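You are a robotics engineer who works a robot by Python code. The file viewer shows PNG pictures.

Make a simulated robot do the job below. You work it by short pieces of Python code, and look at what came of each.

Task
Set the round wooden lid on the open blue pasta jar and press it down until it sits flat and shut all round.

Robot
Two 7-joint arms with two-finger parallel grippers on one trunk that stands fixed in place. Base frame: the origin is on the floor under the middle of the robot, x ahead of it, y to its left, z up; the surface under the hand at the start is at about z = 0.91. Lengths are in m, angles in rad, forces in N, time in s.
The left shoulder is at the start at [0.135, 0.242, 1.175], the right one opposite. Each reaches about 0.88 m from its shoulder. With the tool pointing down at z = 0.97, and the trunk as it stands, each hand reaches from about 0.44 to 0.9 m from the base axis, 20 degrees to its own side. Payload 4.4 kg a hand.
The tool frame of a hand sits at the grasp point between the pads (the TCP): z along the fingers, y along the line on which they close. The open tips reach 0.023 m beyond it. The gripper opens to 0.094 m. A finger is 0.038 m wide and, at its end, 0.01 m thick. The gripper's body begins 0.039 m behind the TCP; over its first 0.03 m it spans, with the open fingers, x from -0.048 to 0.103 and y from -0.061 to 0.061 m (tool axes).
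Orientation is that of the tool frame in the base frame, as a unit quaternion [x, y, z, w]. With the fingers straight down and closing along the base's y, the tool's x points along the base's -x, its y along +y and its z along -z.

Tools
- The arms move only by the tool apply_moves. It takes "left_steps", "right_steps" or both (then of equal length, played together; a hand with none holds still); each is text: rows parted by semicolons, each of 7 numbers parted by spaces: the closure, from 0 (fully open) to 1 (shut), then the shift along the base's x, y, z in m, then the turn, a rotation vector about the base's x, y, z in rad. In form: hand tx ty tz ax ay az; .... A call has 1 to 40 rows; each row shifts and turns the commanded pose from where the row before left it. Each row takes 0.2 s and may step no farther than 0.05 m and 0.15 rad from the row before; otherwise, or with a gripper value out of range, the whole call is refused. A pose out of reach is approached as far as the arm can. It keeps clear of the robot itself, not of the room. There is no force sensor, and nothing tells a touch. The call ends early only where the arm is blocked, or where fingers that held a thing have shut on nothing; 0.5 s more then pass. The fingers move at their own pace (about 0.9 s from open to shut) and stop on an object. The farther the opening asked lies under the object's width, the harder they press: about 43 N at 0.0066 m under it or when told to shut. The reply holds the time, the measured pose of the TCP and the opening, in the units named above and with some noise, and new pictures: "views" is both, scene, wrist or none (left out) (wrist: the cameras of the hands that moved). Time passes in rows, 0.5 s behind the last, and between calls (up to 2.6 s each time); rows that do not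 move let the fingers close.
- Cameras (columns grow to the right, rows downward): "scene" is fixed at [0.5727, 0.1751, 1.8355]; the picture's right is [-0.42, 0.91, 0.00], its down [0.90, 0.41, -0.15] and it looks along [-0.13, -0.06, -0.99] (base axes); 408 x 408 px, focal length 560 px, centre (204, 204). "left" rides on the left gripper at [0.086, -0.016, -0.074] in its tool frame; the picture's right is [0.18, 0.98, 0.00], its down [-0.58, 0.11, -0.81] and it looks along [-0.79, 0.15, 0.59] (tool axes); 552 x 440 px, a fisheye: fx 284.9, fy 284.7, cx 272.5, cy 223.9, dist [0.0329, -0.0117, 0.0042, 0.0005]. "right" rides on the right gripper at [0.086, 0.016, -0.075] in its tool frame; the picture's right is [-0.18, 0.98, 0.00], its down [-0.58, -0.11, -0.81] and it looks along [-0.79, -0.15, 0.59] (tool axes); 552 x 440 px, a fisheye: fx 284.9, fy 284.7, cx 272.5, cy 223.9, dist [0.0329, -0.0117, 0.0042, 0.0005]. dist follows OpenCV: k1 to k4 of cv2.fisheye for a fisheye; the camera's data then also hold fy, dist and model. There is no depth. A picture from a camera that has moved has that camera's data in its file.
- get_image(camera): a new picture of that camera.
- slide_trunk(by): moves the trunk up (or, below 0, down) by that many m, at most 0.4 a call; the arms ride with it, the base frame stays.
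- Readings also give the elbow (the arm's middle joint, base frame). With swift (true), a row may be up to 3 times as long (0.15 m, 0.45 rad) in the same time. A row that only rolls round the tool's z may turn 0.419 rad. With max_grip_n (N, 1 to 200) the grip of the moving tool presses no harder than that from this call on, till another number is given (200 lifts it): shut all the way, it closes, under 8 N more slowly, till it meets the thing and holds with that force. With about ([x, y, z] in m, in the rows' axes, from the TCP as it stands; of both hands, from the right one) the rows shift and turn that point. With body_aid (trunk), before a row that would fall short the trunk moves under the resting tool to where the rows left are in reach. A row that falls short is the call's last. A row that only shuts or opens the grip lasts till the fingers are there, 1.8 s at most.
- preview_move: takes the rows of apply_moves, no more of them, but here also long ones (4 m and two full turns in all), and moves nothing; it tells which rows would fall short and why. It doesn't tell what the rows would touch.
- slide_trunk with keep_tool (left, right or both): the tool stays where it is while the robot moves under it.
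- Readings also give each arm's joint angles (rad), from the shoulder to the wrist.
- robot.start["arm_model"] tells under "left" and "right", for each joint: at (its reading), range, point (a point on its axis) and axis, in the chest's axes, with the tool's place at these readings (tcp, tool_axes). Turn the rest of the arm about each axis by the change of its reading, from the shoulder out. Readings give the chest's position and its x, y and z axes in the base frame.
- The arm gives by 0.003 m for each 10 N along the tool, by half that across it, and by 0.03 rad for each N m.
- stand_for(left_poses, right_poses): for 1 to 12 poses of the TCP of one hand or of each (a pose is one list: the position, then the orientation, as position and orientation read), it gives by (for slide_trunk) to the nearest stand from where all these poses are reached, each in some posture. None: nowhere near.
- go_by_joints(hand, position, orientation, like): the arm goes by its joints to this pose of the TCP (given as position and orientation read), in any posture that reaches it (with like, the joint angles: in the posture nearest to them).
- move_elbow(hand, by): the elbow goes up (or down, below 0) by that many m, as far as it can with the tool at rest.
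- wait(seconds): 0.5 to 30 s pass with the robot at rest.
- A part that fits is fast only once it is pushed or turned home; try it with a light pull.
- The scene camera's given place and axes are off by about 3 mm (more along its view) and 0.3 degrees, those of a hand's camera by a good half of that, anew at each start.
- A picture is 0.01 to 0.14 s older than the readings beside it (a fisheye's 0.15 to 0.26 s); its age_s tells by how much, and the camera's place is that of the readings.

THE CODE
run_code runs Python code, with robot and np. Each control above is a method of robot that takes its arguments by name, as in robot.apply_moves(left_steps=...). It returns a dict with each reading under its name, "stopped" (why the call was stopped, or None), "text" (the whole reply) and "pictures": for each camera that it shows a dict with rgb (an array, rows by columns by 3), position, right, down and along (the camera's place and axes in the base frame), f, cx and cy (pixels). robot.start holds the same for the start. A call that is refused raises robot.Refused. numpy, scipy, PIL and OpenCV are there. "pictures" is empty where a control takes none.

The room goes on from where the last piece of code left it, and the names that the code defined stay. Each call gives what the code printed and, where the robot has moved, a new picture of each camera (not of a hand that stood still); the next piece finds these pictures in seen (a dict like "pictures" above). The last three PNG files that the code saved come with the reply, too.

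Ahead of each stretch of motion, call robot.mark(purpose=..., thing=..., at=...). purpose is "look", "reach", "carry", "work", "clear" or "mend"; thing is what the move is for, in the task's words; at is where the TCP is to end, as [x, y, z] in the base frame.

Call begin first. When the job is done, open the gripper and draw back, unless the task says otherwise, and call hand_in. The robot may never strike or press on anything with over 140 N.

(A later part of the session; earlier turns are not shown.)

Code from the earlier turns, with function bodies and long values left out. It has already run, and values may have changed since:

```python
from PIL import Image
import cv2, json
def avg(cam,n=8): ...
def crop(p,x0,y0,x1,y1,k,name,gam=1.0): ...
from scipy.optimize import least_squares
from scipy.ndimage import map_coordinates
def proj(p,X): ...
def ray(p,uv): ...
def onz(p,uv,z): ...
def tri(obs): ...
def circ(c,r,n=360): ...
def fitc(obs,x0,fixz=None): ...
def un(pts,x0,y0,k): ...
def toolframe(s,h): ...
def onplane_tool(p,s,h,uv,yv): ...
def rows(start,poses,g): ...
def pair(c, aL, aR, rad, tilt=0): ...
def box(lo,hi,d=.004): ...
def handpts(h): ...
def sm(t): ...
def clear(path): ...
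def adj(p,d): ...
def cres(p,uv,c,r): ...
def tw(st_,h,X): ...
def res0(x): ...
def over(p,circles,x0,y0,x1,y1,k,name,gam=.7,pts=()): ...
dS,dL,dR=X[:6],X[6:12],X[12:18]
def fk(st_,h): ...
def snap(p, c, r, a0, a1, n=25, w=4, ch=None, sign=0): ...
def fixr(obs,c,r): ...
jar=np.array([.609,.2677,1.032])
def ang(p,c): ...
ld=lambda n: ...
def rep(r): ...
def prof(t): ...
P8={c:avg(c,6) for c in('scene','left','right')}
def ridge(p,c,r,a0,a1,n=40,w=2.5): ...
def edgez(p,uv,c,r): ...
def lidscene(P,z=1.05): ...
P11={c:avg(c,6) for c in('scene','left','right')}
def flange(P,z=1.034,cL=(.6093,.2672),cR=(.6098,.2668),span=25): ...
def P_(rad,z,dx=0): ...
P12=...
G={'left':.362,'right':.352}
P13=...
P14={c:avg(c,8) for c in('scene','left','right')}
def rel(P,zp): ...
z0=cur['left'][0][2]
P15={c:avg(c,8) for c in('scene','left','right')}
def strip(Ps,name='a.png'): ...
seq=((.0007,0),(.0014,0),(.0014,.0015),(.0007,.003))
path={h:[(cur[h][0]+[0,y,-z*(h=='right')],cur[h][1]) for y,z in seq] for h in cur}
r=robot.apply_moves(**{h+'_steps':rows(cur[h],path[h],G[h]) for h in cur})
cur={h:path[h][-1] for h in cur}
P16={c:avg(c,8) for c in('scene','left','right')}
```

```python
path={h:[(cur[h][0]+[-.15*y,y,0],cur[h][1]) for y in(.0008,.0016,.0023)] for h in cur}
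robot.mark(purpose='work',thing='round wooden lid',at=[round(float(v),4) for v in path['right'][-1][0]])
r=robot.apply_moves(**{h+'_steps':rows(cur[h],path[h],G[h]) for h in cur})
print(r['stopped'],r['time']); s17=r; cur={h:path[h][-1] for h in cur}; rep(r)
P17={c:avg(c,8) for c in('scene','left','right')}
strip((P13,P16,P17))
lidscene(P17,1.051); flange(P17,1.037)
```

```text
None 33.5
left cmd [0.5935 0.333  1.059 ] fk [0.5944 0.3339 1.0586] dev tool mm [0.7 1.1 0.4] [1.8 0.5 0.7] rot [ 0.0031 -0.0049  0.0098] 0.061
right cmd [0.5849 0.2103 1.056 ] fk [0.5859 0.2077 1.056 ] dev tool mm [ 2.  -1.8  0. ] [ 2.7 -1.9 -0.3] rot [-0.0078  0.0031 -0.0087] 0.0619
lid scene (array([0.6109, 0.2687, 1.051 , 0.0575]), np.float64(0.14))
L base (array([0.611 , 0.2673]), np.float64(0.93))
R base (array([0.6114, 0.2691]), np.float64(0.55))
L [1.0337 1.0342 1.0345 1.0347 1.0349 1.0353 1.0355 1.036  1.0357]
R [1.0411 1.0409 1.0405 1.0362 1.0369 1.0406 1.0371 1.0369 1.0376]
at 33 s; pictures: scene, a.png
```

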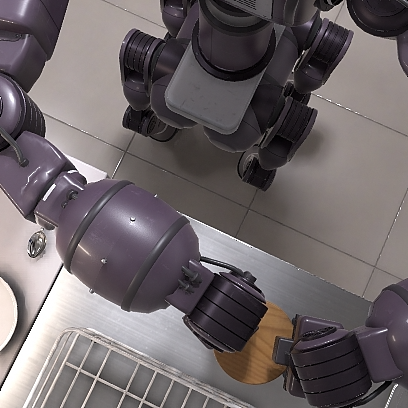

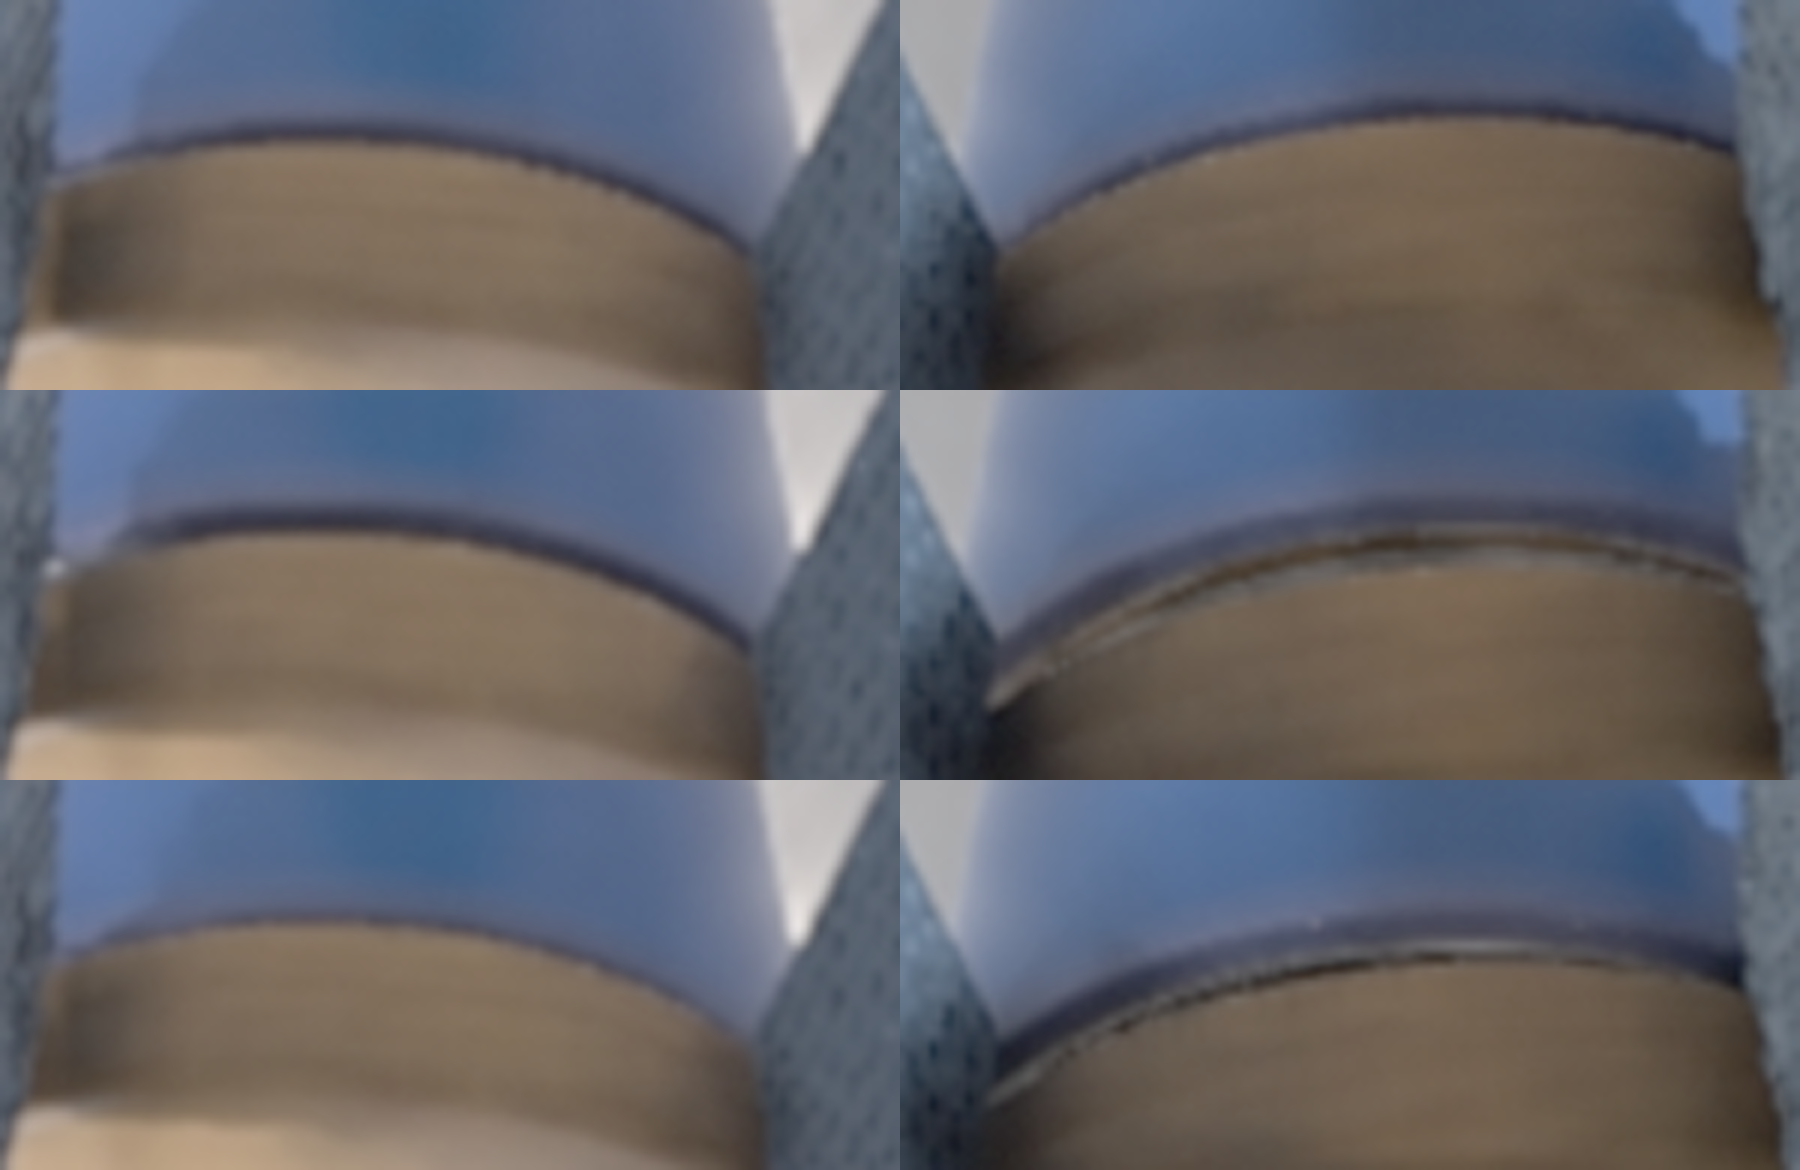

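```python
zs={'left':(1.059,1.059,1.0575,1.0555,1.0535),'right':(1.0545,1.053,1.0515,1.0495,1.0475)}
path={h:[(np.array([cur[h][0][0],cur[h][0][1]+y,z]),cur[h][1]) for y,z in zip((-.0008,-.0016,-.0016,-.0016,-.0016),zs[h])] for h in cur}
robot.mark(purpose='work',thing='round wooden lid',at=[round(float(v),4) for v in path['right'][-1][0]])
r=robot.apply_moves(**{h+'_steps':rows(cur[h],path[h],G[h]) for h in cur})
print(r['stopped'],r['time']); s18=r; cur={h:path[h][-1] for h in cur}; rep(r)
P18={c:avg(c,8) for c in('scene','left','right')}
strip((P11,P17,P18))
lidscene(P18,1.048); flange(P18,1.034,(.6106,.2685),(.6111,.2681))
```

```text
None 34.7
left cmd [0.5935 0.3314 1.0535] fk [0.5938 0.3355 1.0543] dev tool mm [ 4.   1.2 -0.8] [ 2.5  1.3 -1.5] rot [ 0.0053 -0.0047  0.0093] 0.0611
right cmd [0.5849 0.2087 1.0475] fk [0.5853 0.2083 1.0472] dev tool mm [ 0.2 -0.5  0.3] [ 1.7 -1.5 -0.5] rot [-0.0073  0.0012 -0.0132] 0.0619
lid scene (array([0.6109, 0.2678, 1.048 , 0.0574]), np.float64(0.06))
L base (array([0.6114, 0.2677]), np.float64(0.86))
R base (array([0.6114, 0.2672]), np.float64(0.4))
L [1.0337 1.0337 1.0339 1.0337 1.0339 1.034  1.0341 1.0342 1.0342]
R [1.0319 1.0319 1.032  1.0321 1.0321 1.0322 1.0322 1.0322 1.0322]
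at 35 s; pictures: scene, right, left, a.png
```

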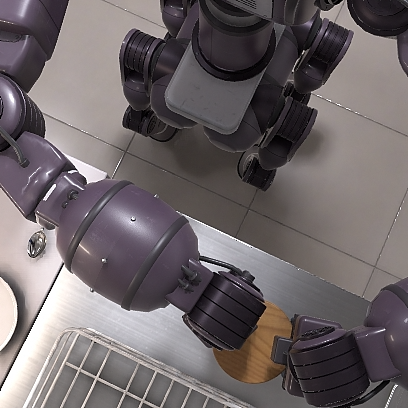

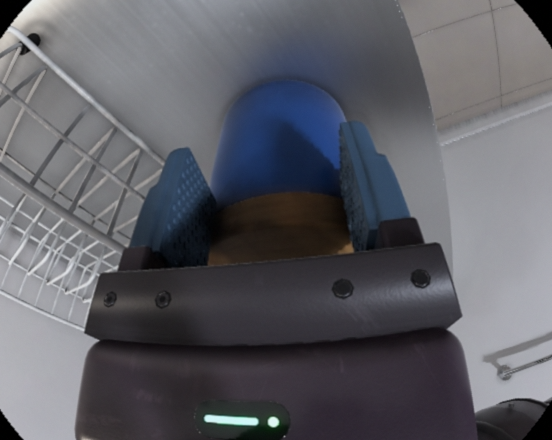

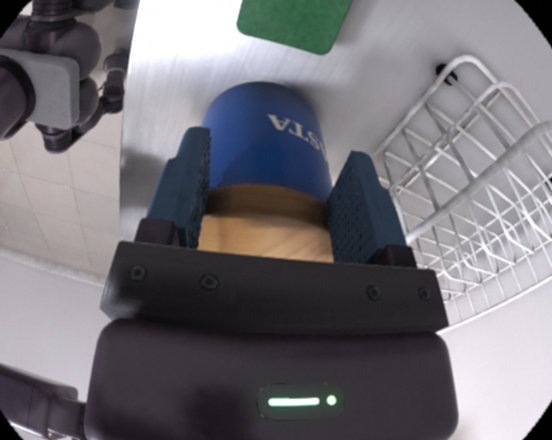

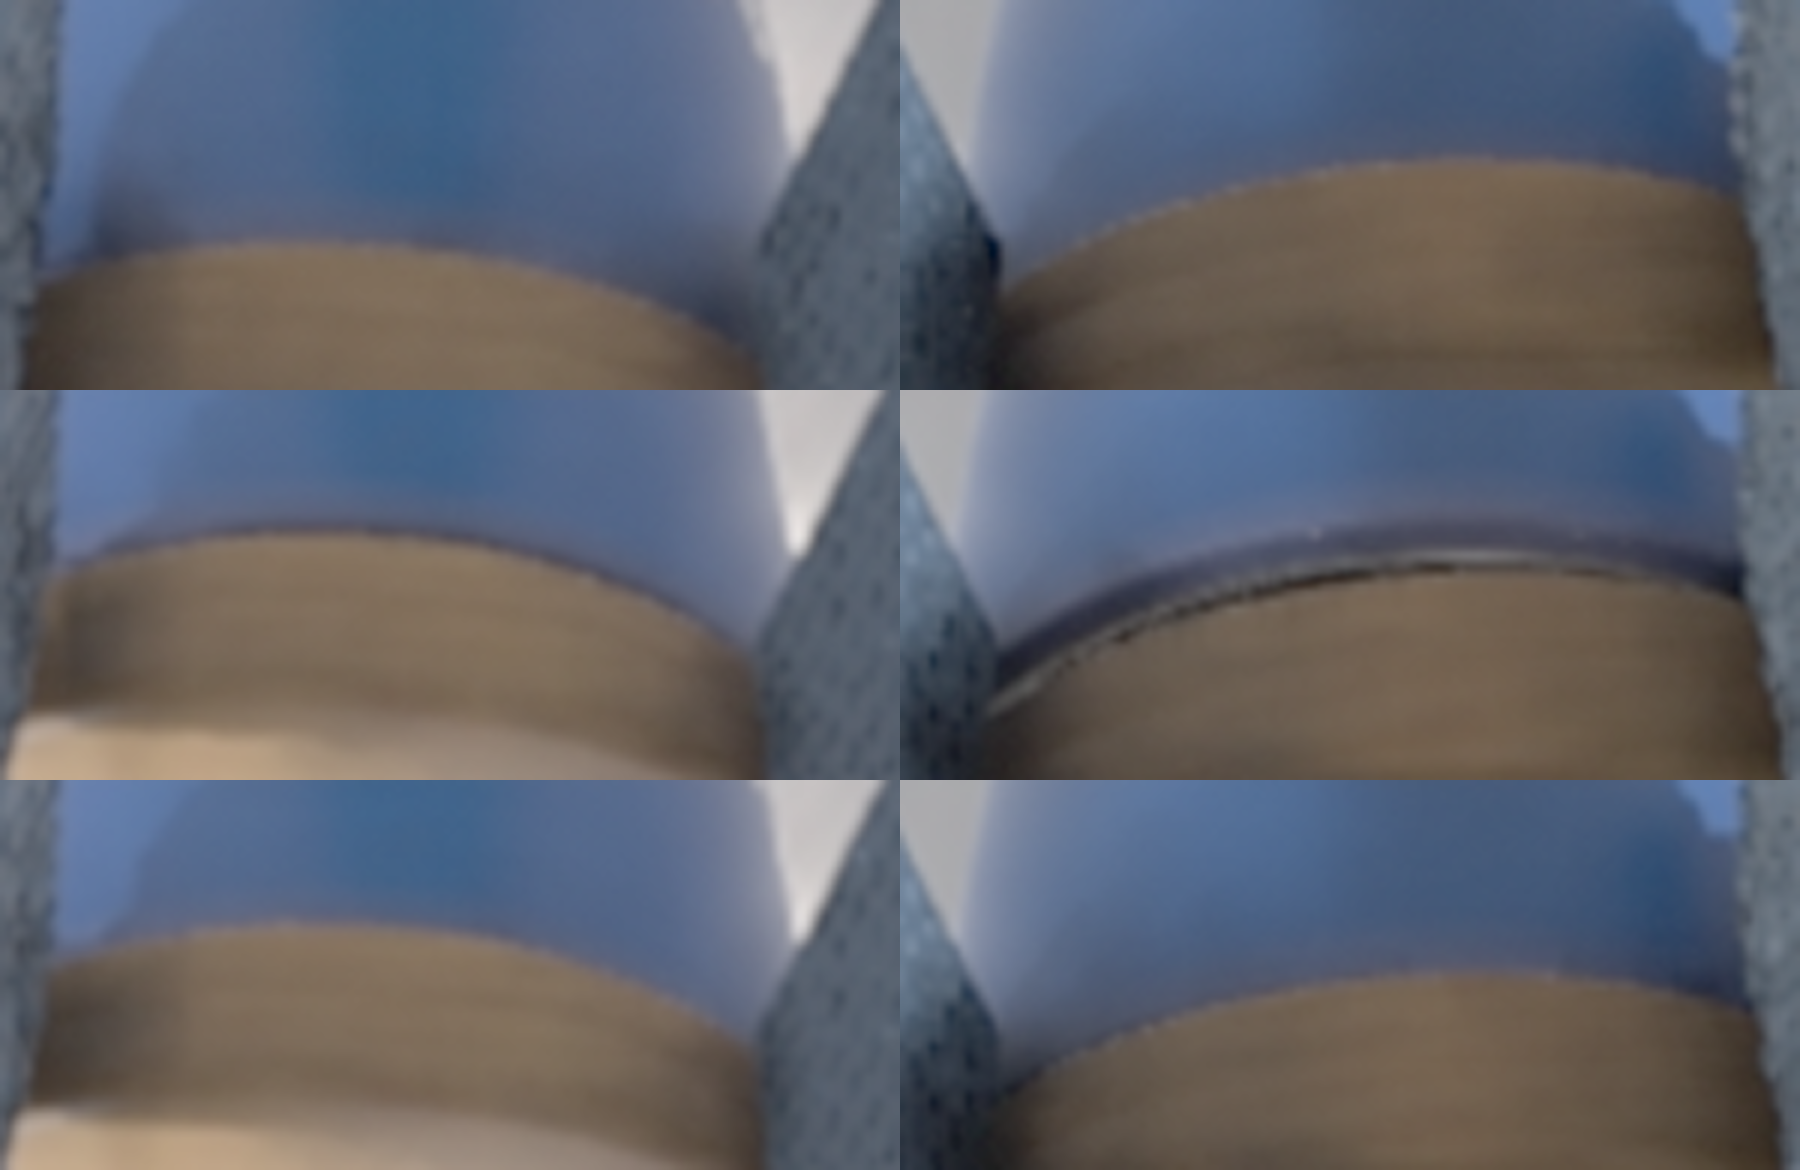

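```python
import matplotlib; matplotlib.use('Agg')
import matplotlib.pyplot as plt
def profile(P,h):
    im=P[h]['rgb']; cols=range(243,273) if h=='left' else range(278,308); out=[]; es=[]
    for x in cols:
        v=(im[165:215,x,0]-im[165:215,x,2]); 
        k=np.nonzero((v[:-1]<0)&(v[1:]>=0))[0][-1]; e=165+k+(-v[k])/(v[k+1]-v[k]); es.append(e)
    es=np.polyval(np.polyfit(list(cols),es,2),list(cols)); d=np.arange(-22,4,.1)
    for x,e in zip(cols,es): out.append([map_coordinates(im[...,c],[e+d,0*d+x],order=1) for c in range(3)])
    return d,np.mean(out,0),es.mean()
def plotp(D):
    fig,ax=plt.subplots(2,2,figsize=(15,10))
    for j,h in enumerate(('left','right')):
        for n,P in D.items():
            d,pr,e=profile(P,h); ax[0,j].plot(d,pr[0]/pr[0][:40].mean(),label=f'{n} v={e:.2f}'); ax[1,j].plot(d,pr[2]/pr[2][:40].mean())
        ax[0,j].legend(); ax[0,j].grid(); ax[1,j].grid(); ax[0,j].set_title(h)
    fig.savefig('a.png',dpi=90); plt.close(fig)
plotp({'P11':P11,'P13':P13,'P17':P17,'P18':P18})
```

```text
Traceback (most recent call last):
  File "code36", line 2, in <module>
    import matplotlib; matplotlib.use('Agg')
    ^^^^^^^^^^^^^^^^^
ModuleNotFoundError: No module named 'matplotlib'
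at 35 s; pictures: none, as the robot has not moved
```

```python
def profile(P,h):
    im=P[h]['rgb']; cols=range(243,273) if h=='left' else range(278,308); out=[]; es=[]
    for x in cols:
        v=(im[165:208,x,0]-im[165:208,x,2]); 
        k=np.nonzero((v[:-1]<0)&(v[1:]>=0))[0][-1]; e=165+k+(-v[k])/(v[k+1]-v[k]); es.append(e)
    es=np.polyval(np.polyfit(list(cols),es,2),list(cols)); d=np.arange(-22,4,.1)
    for x,e in zip(cols,es): out.append([map_coordinates(im[...,c],[e+d,0*d+x],order=1) for c in range(3)])
    return d,np.mean(out,0),es.mean()
def plotp(D):
    img=np.full((800,1600,3),255,np.uint8); col=[(255,0,0),(0,160,0),(0,0,255),(0,0,0),(200,0,200),(0,180,180)]
    for j,h in enumerate(('left','right')):
        for t in range(-22,4,2): cv2.line(img,(j*800+(t+22)*30,0),(j*800+(t+22)*30,800),(220,220,220)); cv2.putText(img,str(t),(j*800+(t+22)*30,790),0,.4,(0,0,0))
        for i,(n,P) in enumerate(D.items()):
            d,pr,e=profile(P,h)
            for c,y0 in((0,280),(2,520)):
                y=pr[c]/pr[c][:40].mean(); cv2.polylines(img,[np.stack([j*800+(d+22)*30,y0-(y-1)*330],1).astype(np.int32)],False,col[i],1,cv2.LINE_AA)
            cv2.putText(img,f'{n} v={e:.2f}',(j*800+10,20+20*i),0,.6,col[i])
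    Image.fromarray(img).save('b.png')
plotp({'P11':P11,'P13':P13,'P17':P17,'P18':P18})
```

```text
at 35 s; pictures: b.png
```

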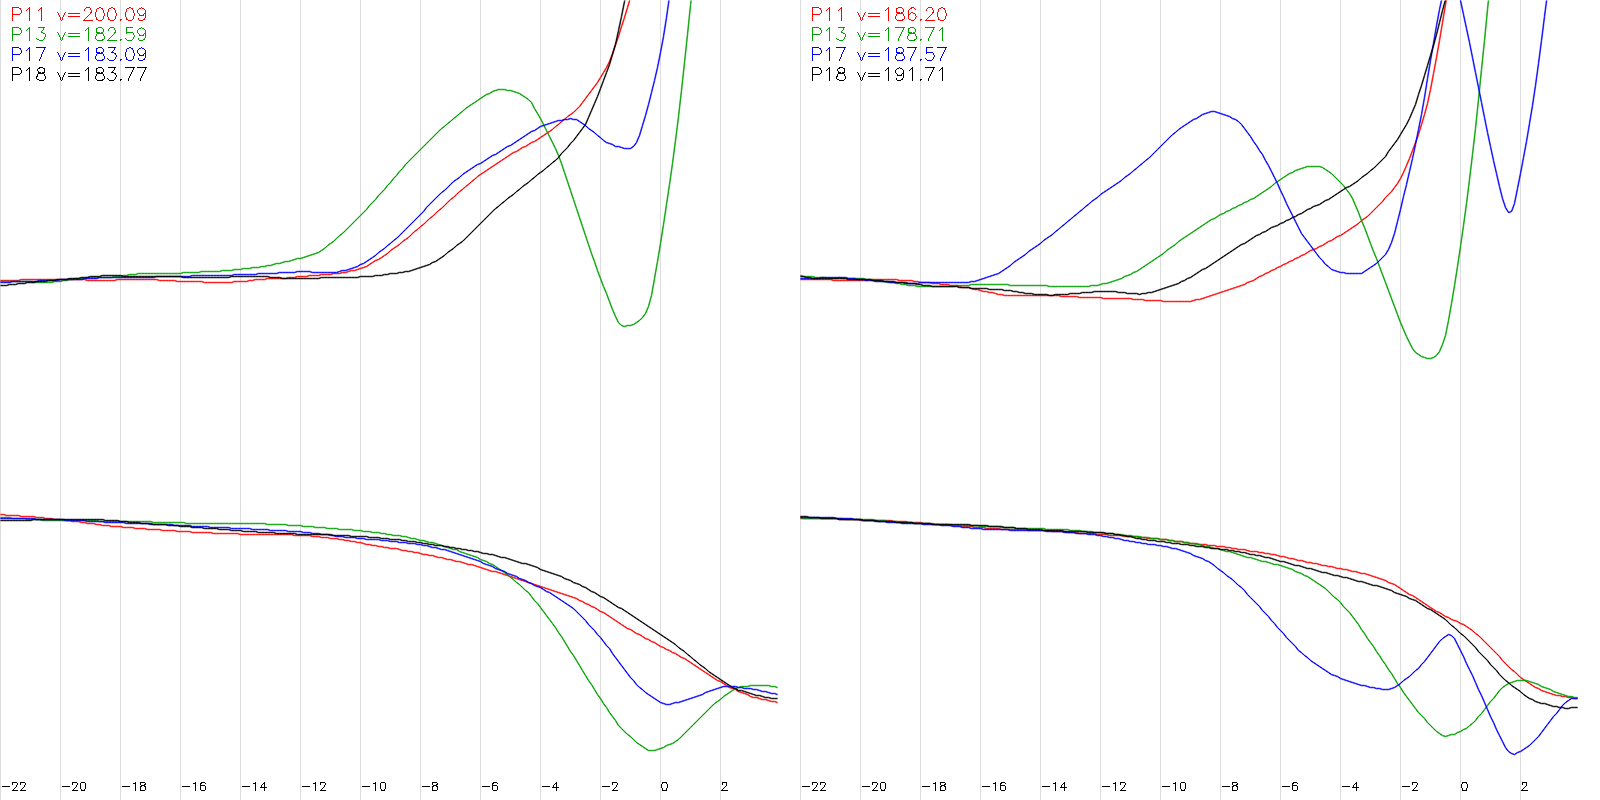

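```python
cj=np.array([.6082,.2683])
zs={'left':(1.055,1.060,1.070,1.079),'right':(1.0485,1.056,1.068,1.079)}
path={}
for h in cur:
    path[h]=[P_(rd,z)[h] for rd,z in zip((.070,.074,.074,.073),zs[h])]
    path[h]+=[P_(rd,z,dx)[h] for rd,z,dx in((.068,1.083,.005),(.062,1.082,.011),(.060,1.078,.014),(.060,1.074,.014),(.060,1.071,.014),(.060,1.068,.014),(.060,1.065,.014),(.060,1.0625,.014))]
g={h:[G[h]]*2+[.574-(.01 if h=='right' else 0)]*10 for h in cur}
st={h+'_steps':rows(cur[h],path[h],g[h]) for h in cur}
pv=robot.preview_move(**st)['text']; print(pv)
if pv=='every row is in reach':
    robot.mark(purpose='work',thing='round wooden lid',at=[round(float(v),4) for v in P_(.06,1.073,.014)['right'][0]])
    r=robot.apply_moves(**st)
    print(r['stopped'],r['time']); s19=r; cur={h:path[h][-1] for h in cur}; G={h:g[h][-1] for h in cur}; rep(r)
    P19={c:avg(c,8) for c in('scene','left','right')}
    Image.fromarray(np.vstack([np.hstack([crop(P[h],170,50,380,220,4,None,.5) for h in('left','right')]) for P in(P12,P19)])).save('a.png')
    flange(P19,1.034,(.6106,.2685),(.6111,.2681),span=15)
Image.fromarray(np.vstack([np.hstack([crop(P['scene'],205,295,305,395,7,None,.7) for P in pp]) for pp in((P11,P12),(P18,P19))])).save('b.png')
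```

```text
every row is in reach
None 37.3
left cmd [0.6087 0.3268 1.0625] fk [0.6068 0.3271 1.072 ] dev tool mm [ 0.8 -1.7 -9.5] [  0.1  -1.2 -11. ] rot [-0.0057 -0.0026  0.0033] 0.0401
right cmd [0.6007 0.2123 1.0625] fk [0.6002 0.2131 1.0718] dev tool mm [-0.6  0.7 -9.3] [ -0.5   0.3 -11.6] rot [ 0.0091 -0.004   0.0005] 0.0413
L [1.0338 1.034  1.0338 1.0339 1.0338 1.0338 1.0341 1.034  1.0337]
R [1.0312 1.0314 1.0315 1.0316 1.0315 1.0316 1.0317 1.0316 1.0316]
at 37 s; pictures: scene, right, left, a.png, b.png
```

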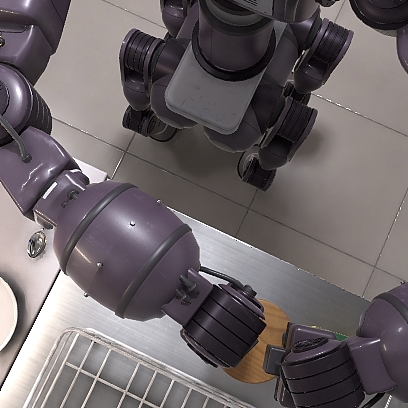

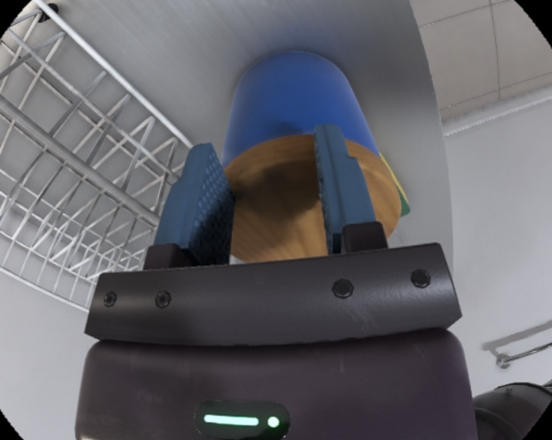

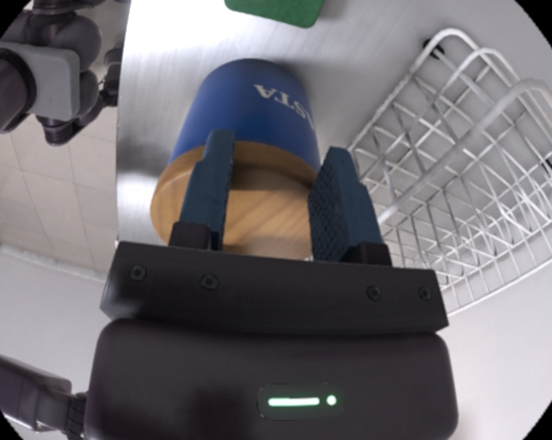

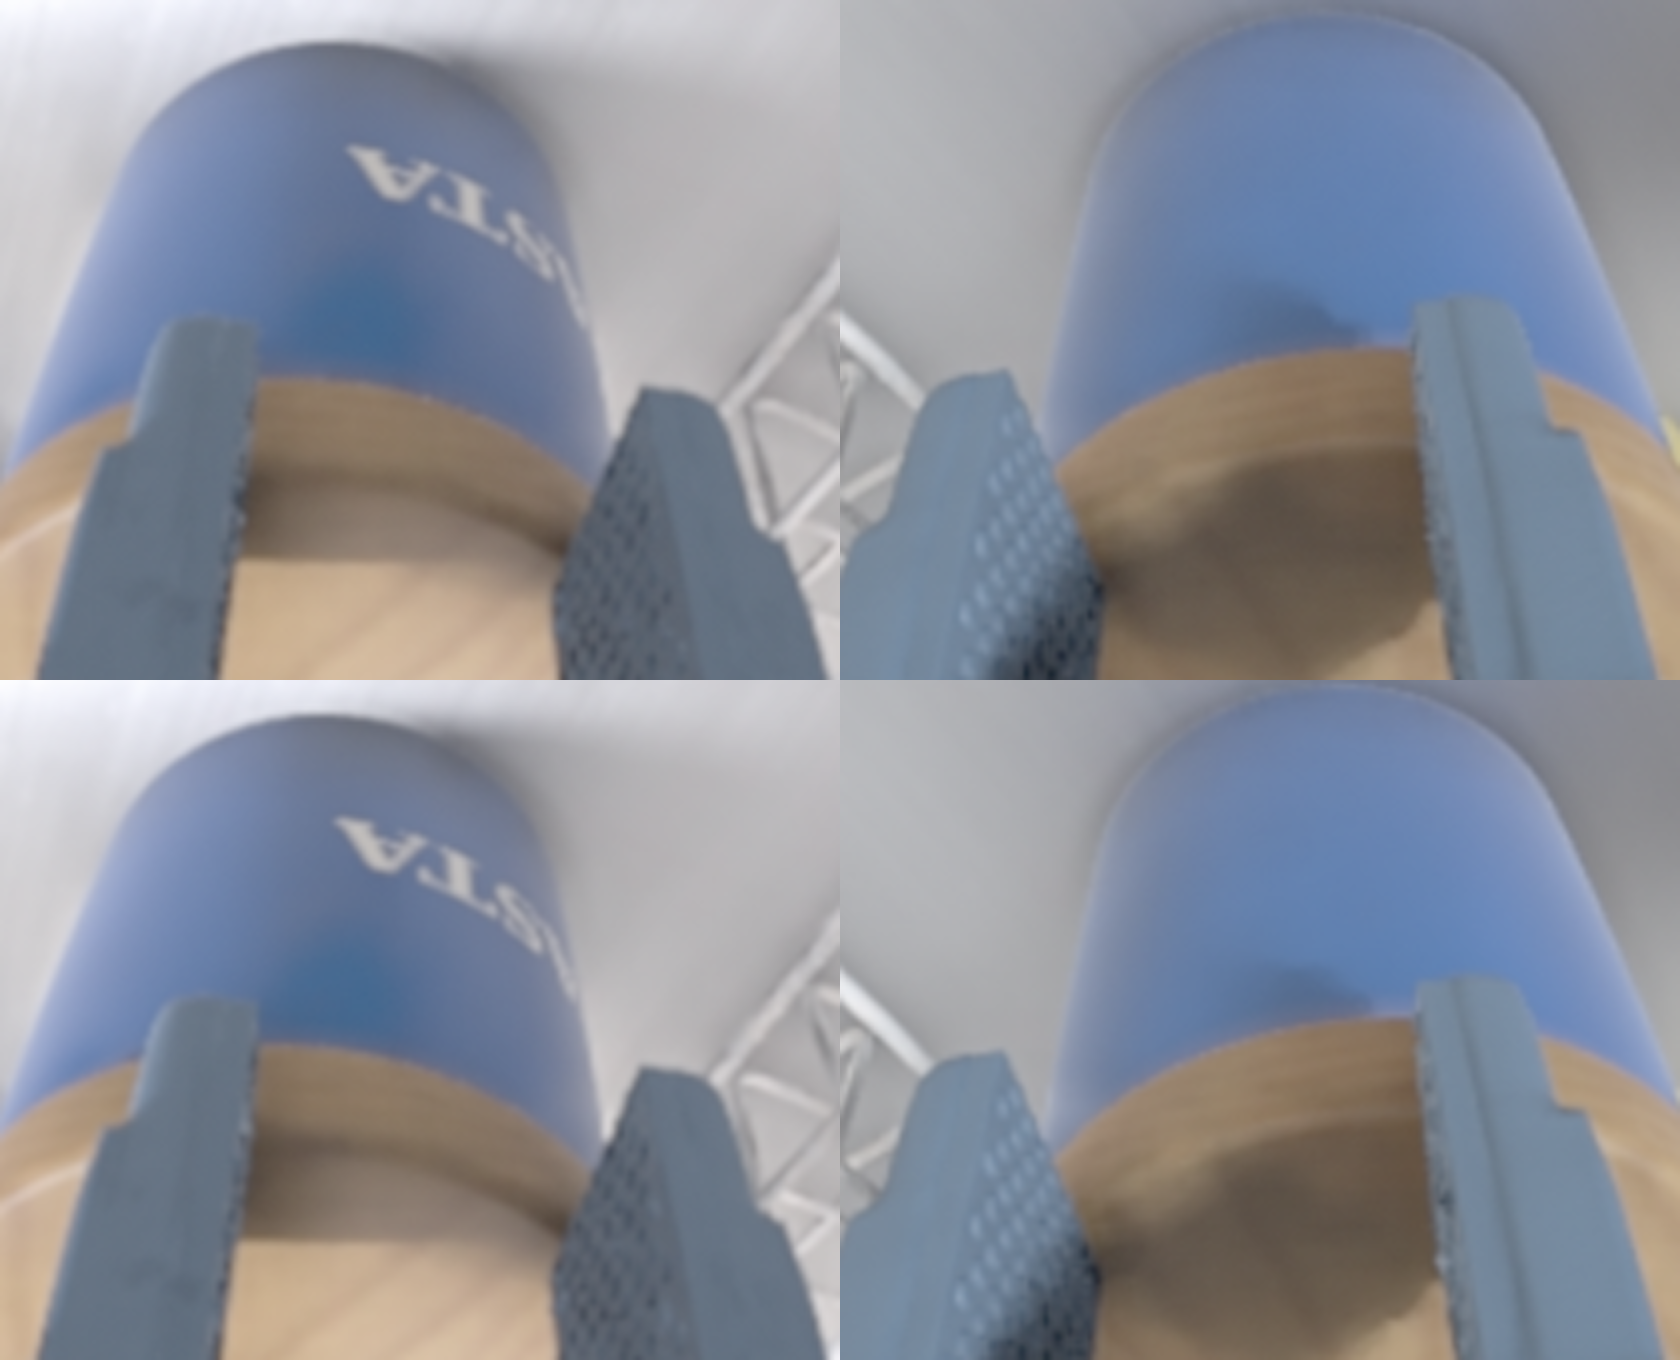

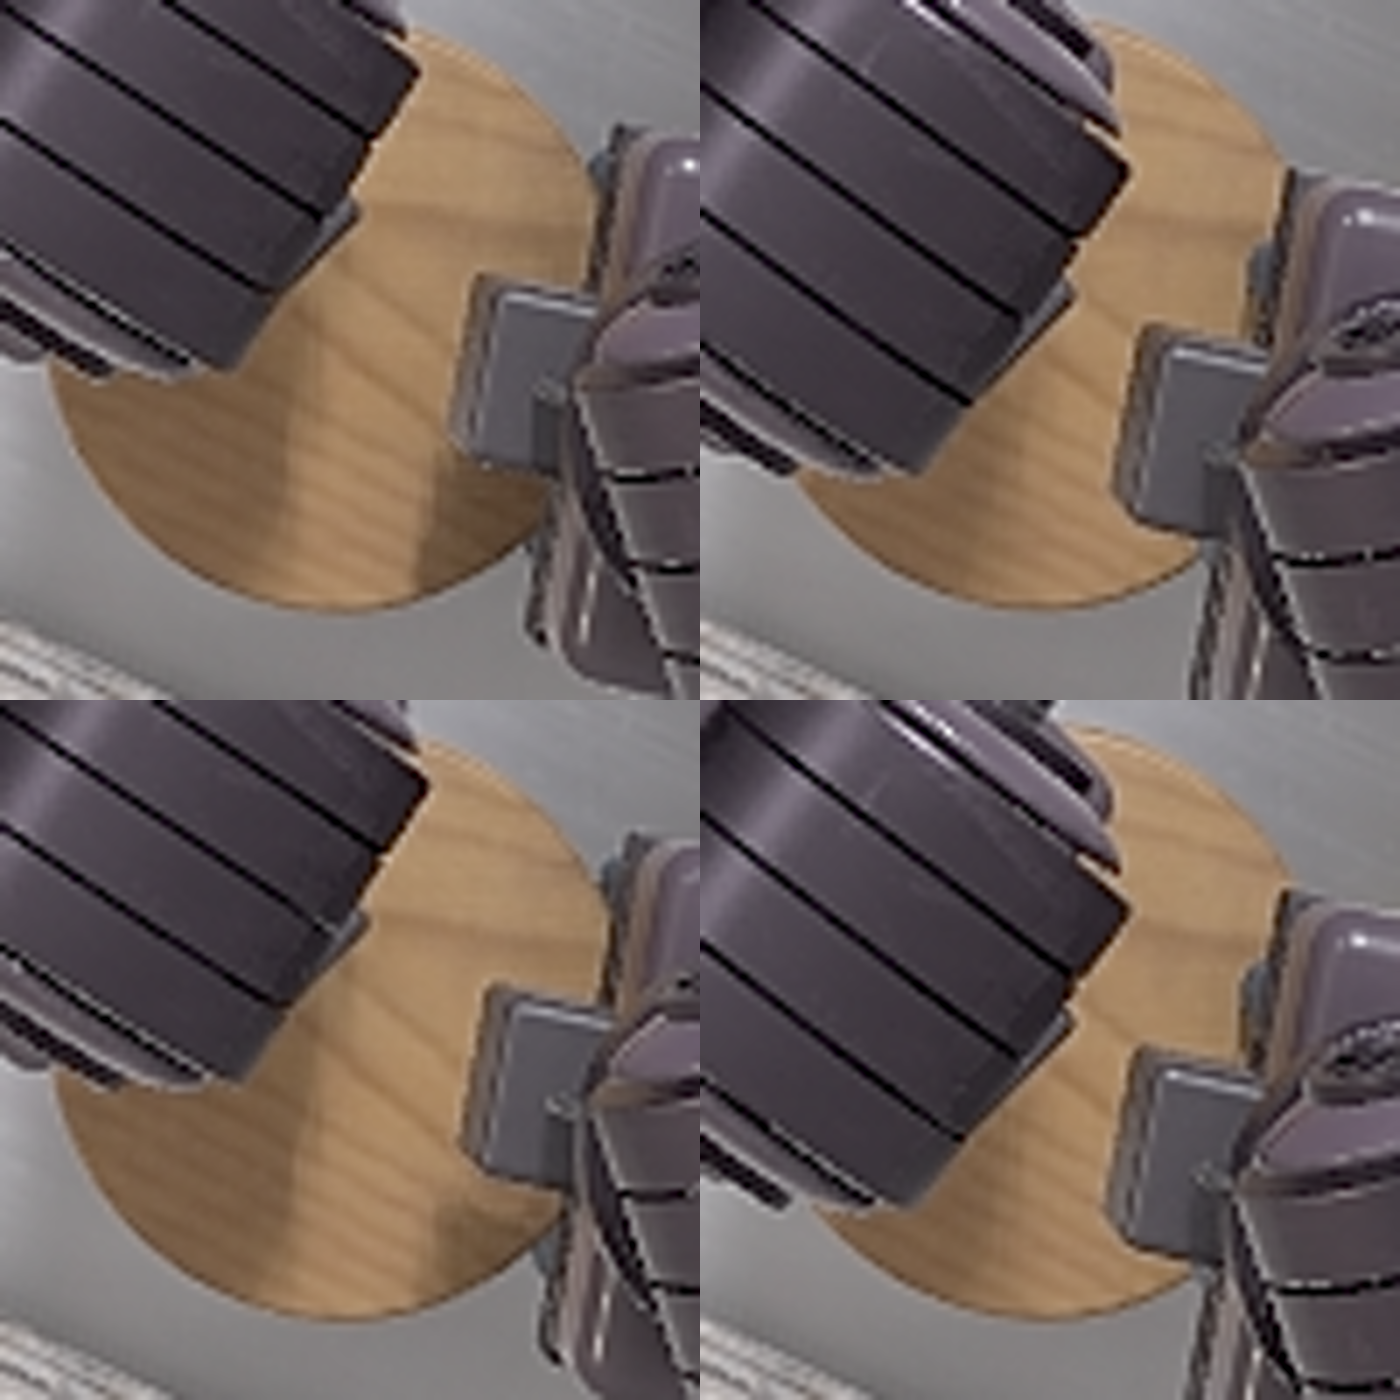

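```python
cj=np.array([.6082,.2684])
path={h:[P_(rd,z,dx)[h] for rd,z,dx in((.060,1.071,.014),(.060,1.079,.014),(.067,1.081,.007),(.074,1.078,0),(.074,1.068,0),(.074,1.059,0),(.072,1.055,0),(.068,1.055,0),(.0643,1.055,0))] for h in cur}
G={'left':.362,'right':.352}
g={h:[.574-(.01 if h=='right' else 0)]*2+[G[h]]*7 for h in cur}
st={h+'_steps':rows(cur[h],path[h],g[h]) for h in cur}
pv=robot.preview_move(**st)['text']; print(pv)
if pv=='every row is in reach':
    robot.mark(purpose='work',thing='round wooden lid',at=[round(float(v),4) for v in path['right'][-1][0]])
    r=robot.apply_moves(**st)
    print(r['stopped'],r['time']); s20=r; cur={h:path[h][-1] for h in cur}; rep(r)
    _=avg('scene',12)
    P20={c:avg(c,10) for c in('scene','left','right')}
    strip((P13,P18,P20)); lidscene(P20,1.048); flange(P20,1.034,(.6106,.2685),(.6111,.2681))
    plotp({'P11':P11,'P13':P13,'P18':P18,'P20':P20})
```

```text
every row is in reach
None 39.4
left cmd [0.5937 0.3311 1.055 ] fk [0.5924 0.3341 1.0553] dev tool mm [ 3.3 -0.6 -0.3] [ 2.4 -0.5 -1.2] rot [0.0074 0.0034 0.0139] 0.06
right cmd [0.5852 0.2084 1.055 ] fk [0.5846 0.206  1.0557] dev tool mm [ 2.4 -0.3 -0.7] [ 2.2 -0.3 -1.9] rot [-0.0076  0.0043 -0.0084] 0.0615
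lid scene (array([0.6111, 0.2678, 1.048 , 0.0574]), np.float64(0.07))
L base (array([0.6121, 0.2671]), np.float64(0.95))
R base (array([0.6118, 0.2689]), np.float64(0.6))
L [1.035  1.035  1.0352 1.0353 1.0354 1.0355 1.0357 1.0359 1.0359]
R [1.0353 1.0352 1.0353 1.0353 1.0352 1.0352 1.0353 1.0352 1.0352]
at 39 s; pictures: scene, right, left, a.png, b.png
```

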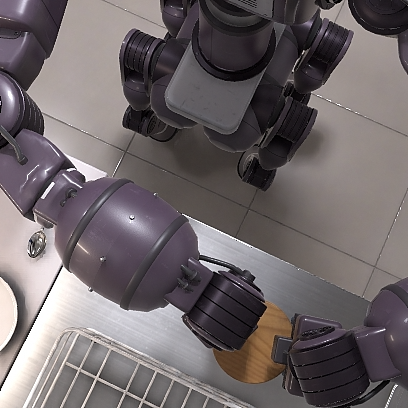

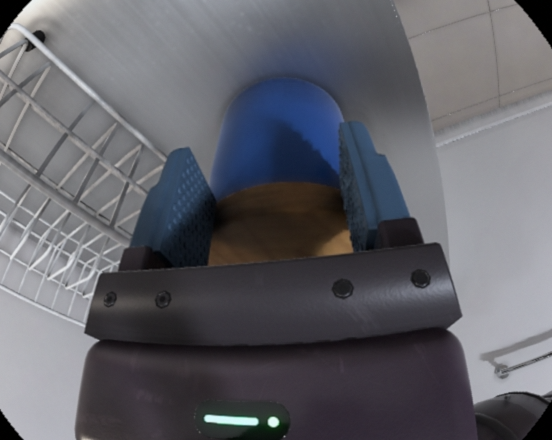

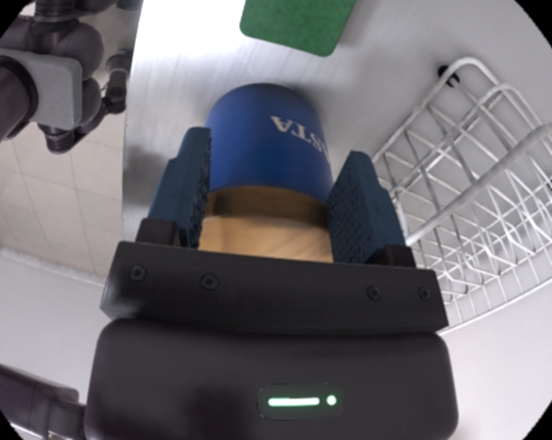

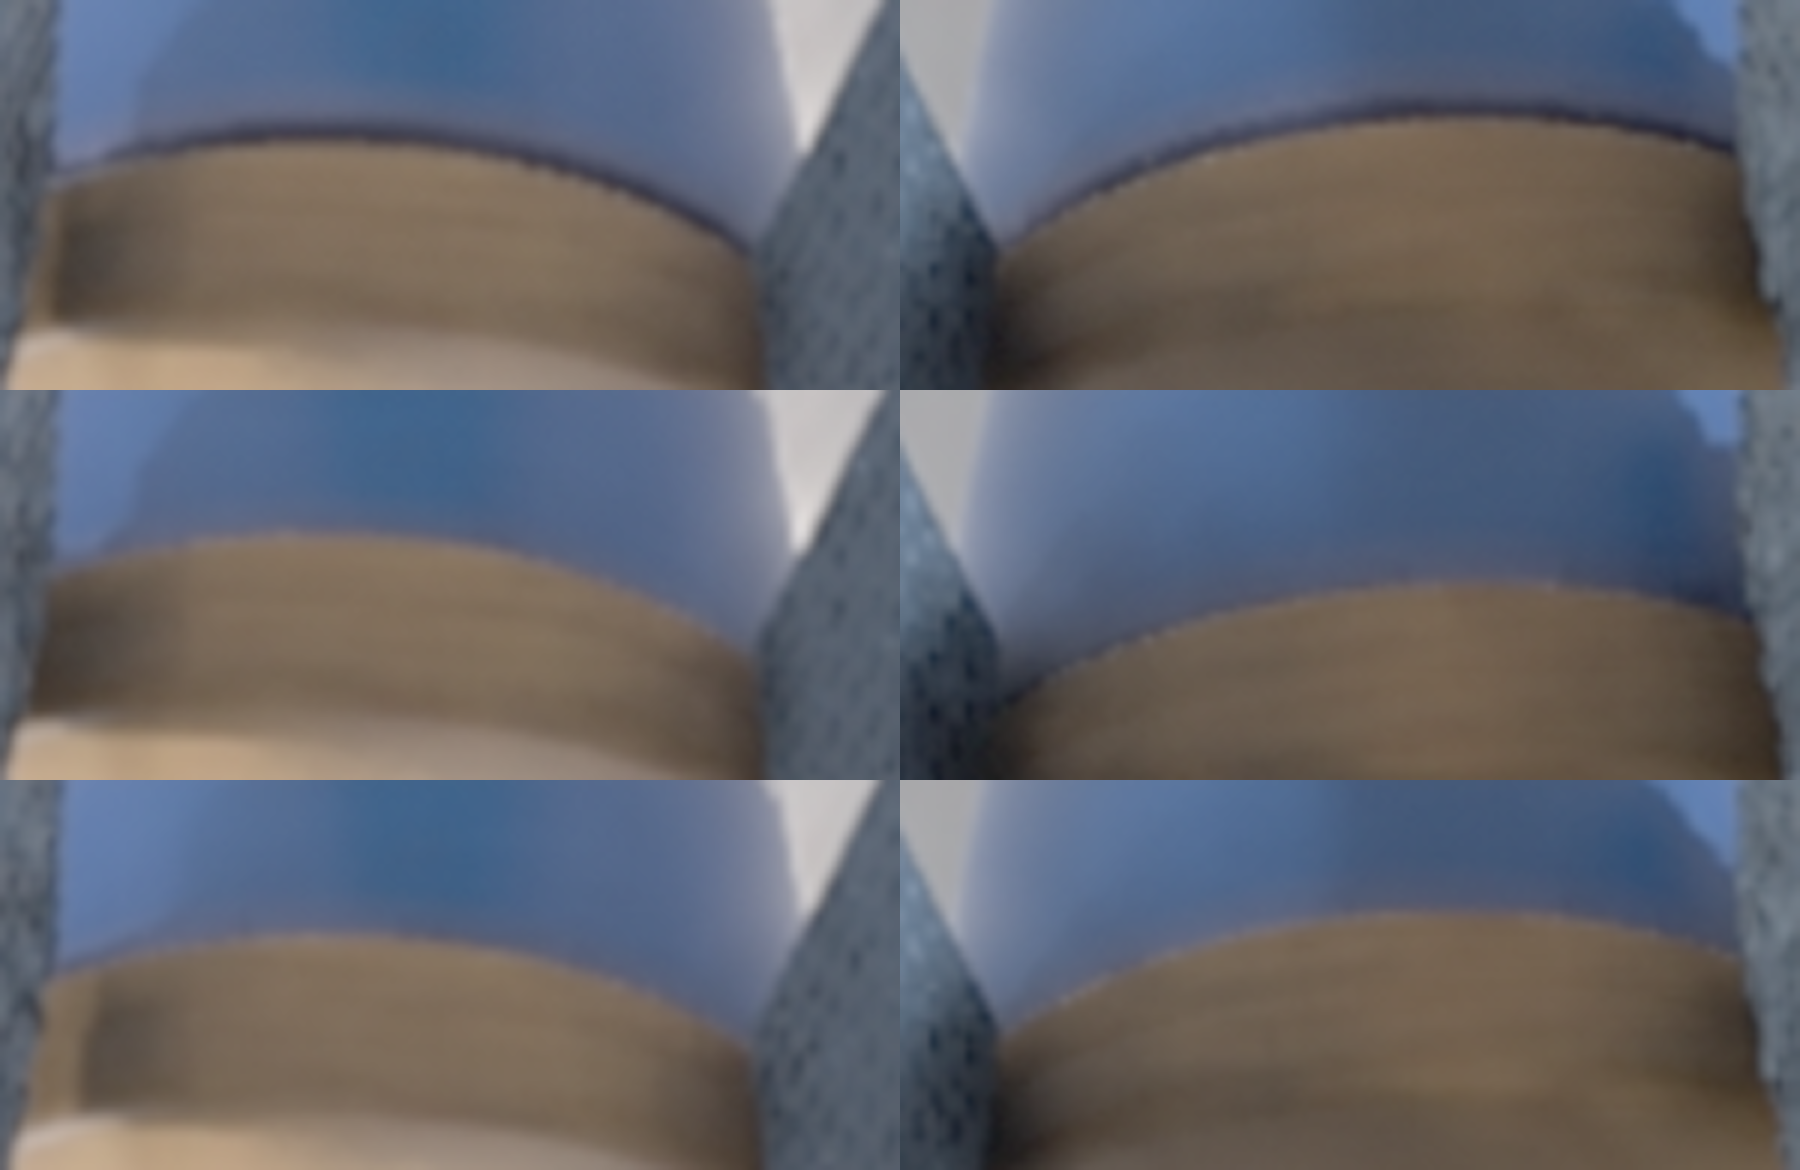

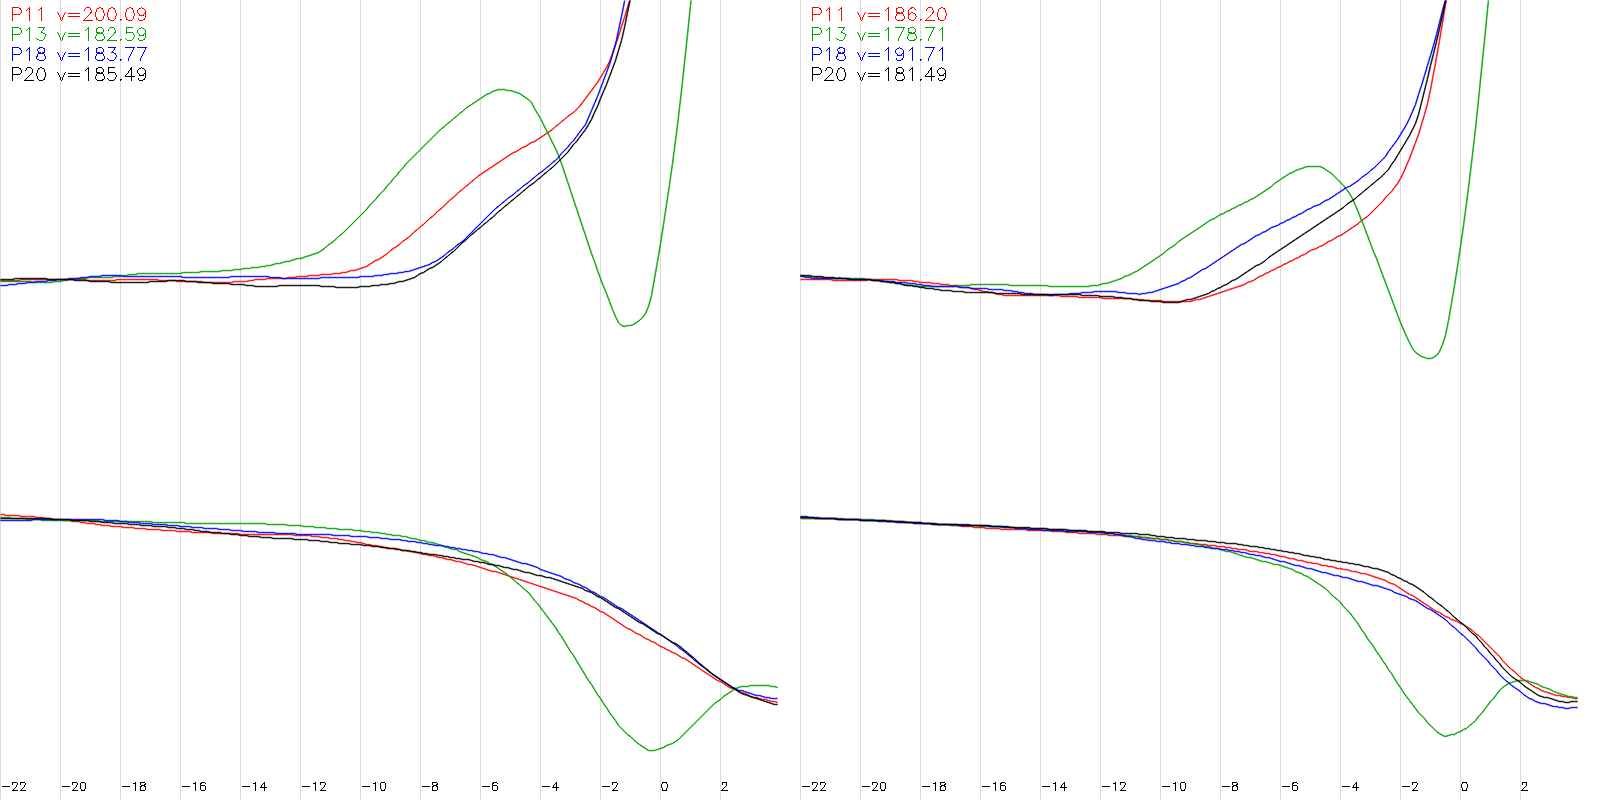

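```python
def shift(A,B,box_,ch=(0,1,2)):
    x0,y0,x1,y1=box_; yy,xx=np.mgrid[y0:y1,x0:x1]
    from scipy.ndimage import gaussian_filter
    def pre(I):
        g=np.log(I[...,list(ch)].mean(2)+5); return gaussian_filter(g,.8)-gaussian_filter(g,4)
    a,b=pre(A),pre(B)
    o=least_squares(lambda x:(x[2]*map_coordinates(b,[yy+x[1],xx+x[0]],order=3)-a[yy,xx]).ravel(),[0,0,1],diff_step=None,x_scale=1)
    return o.x[:2].round(2)
def cmp(Pa,Pb):
    for h,bx in(('left',{'letter':(268,112,310,142),'base':(225,76,300,100),'sponge':(285,30,345,62),'rack':(430,55,520,130),'rack2':(470,130,545,230),'finger':(340,145,385,200)}),
                ('right',{'base':(245,70,325,100),'rack':(20,30,120,110),'rack2':(10,130,100,230),'finger':(160,140,205,190)})):
        print(h,{k:tuple(map(float,shift(Pa[h]['rgb'],Pb[h]['rgb'],b))) for k,b in bx.items()},'flange dv',round(profile(Pb,h)[2]-profile(Pa,h)[2],2))
path={h:[(cur[h][0]+[0,0,z],cur[h][1]) for z in(.0005,.001)] for h in cur}
r=robot.apply_moves(**{h+'_steps':rows(cur[h],path[h],G[h]) for h in cur})
print(r['stopped'],r['time']); s21=r; cur={h:path[h][-1] for h in cur}; rep(r)
_=avg('scene',12)
P21={c:avg(c,10) for c in('scene','left','right')}
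cmp(P20,P21); plotp({'P13':P13,'P20':P20,'P21':P21})
```

```text
None 40.0
left cmd [0.5937 0.3311 1.056 ] fk [0.5922 0.3333 1.0559] dev tool mm [ 2.5 -1.   0.1] [ 2.3 -0.2 -0.3] rot [0.0071 0.0041 0.0141] 0.06
right cmd [0.5852 0.2084 1.056 ] fk [0.5853 0.2062 1.0561] dev tool mm [ 1.9 -0.9 -0.1] [ 1.3 -1.7  0.3] rot [-0.0075  0.0032 -0.0099] 0.0615
left {'letter': (0.13, -0.35), 'base': (-0.66, -0.44), 'sponge': (0.14, -0.39), 'rack': (-0.62, 0.7), 'rack2': (-1.38, 0.87), 'finger': (0.0, -0.06)} flange dv -0.63
right {'base': (1.23, -0.67), 'rack': (0.36, 0.01), 'rack2': (0.77, 0.14), 'finger': (0.12, -0.17)} flange dv -0.75
at 40 s; pictures: scene, b.png
```

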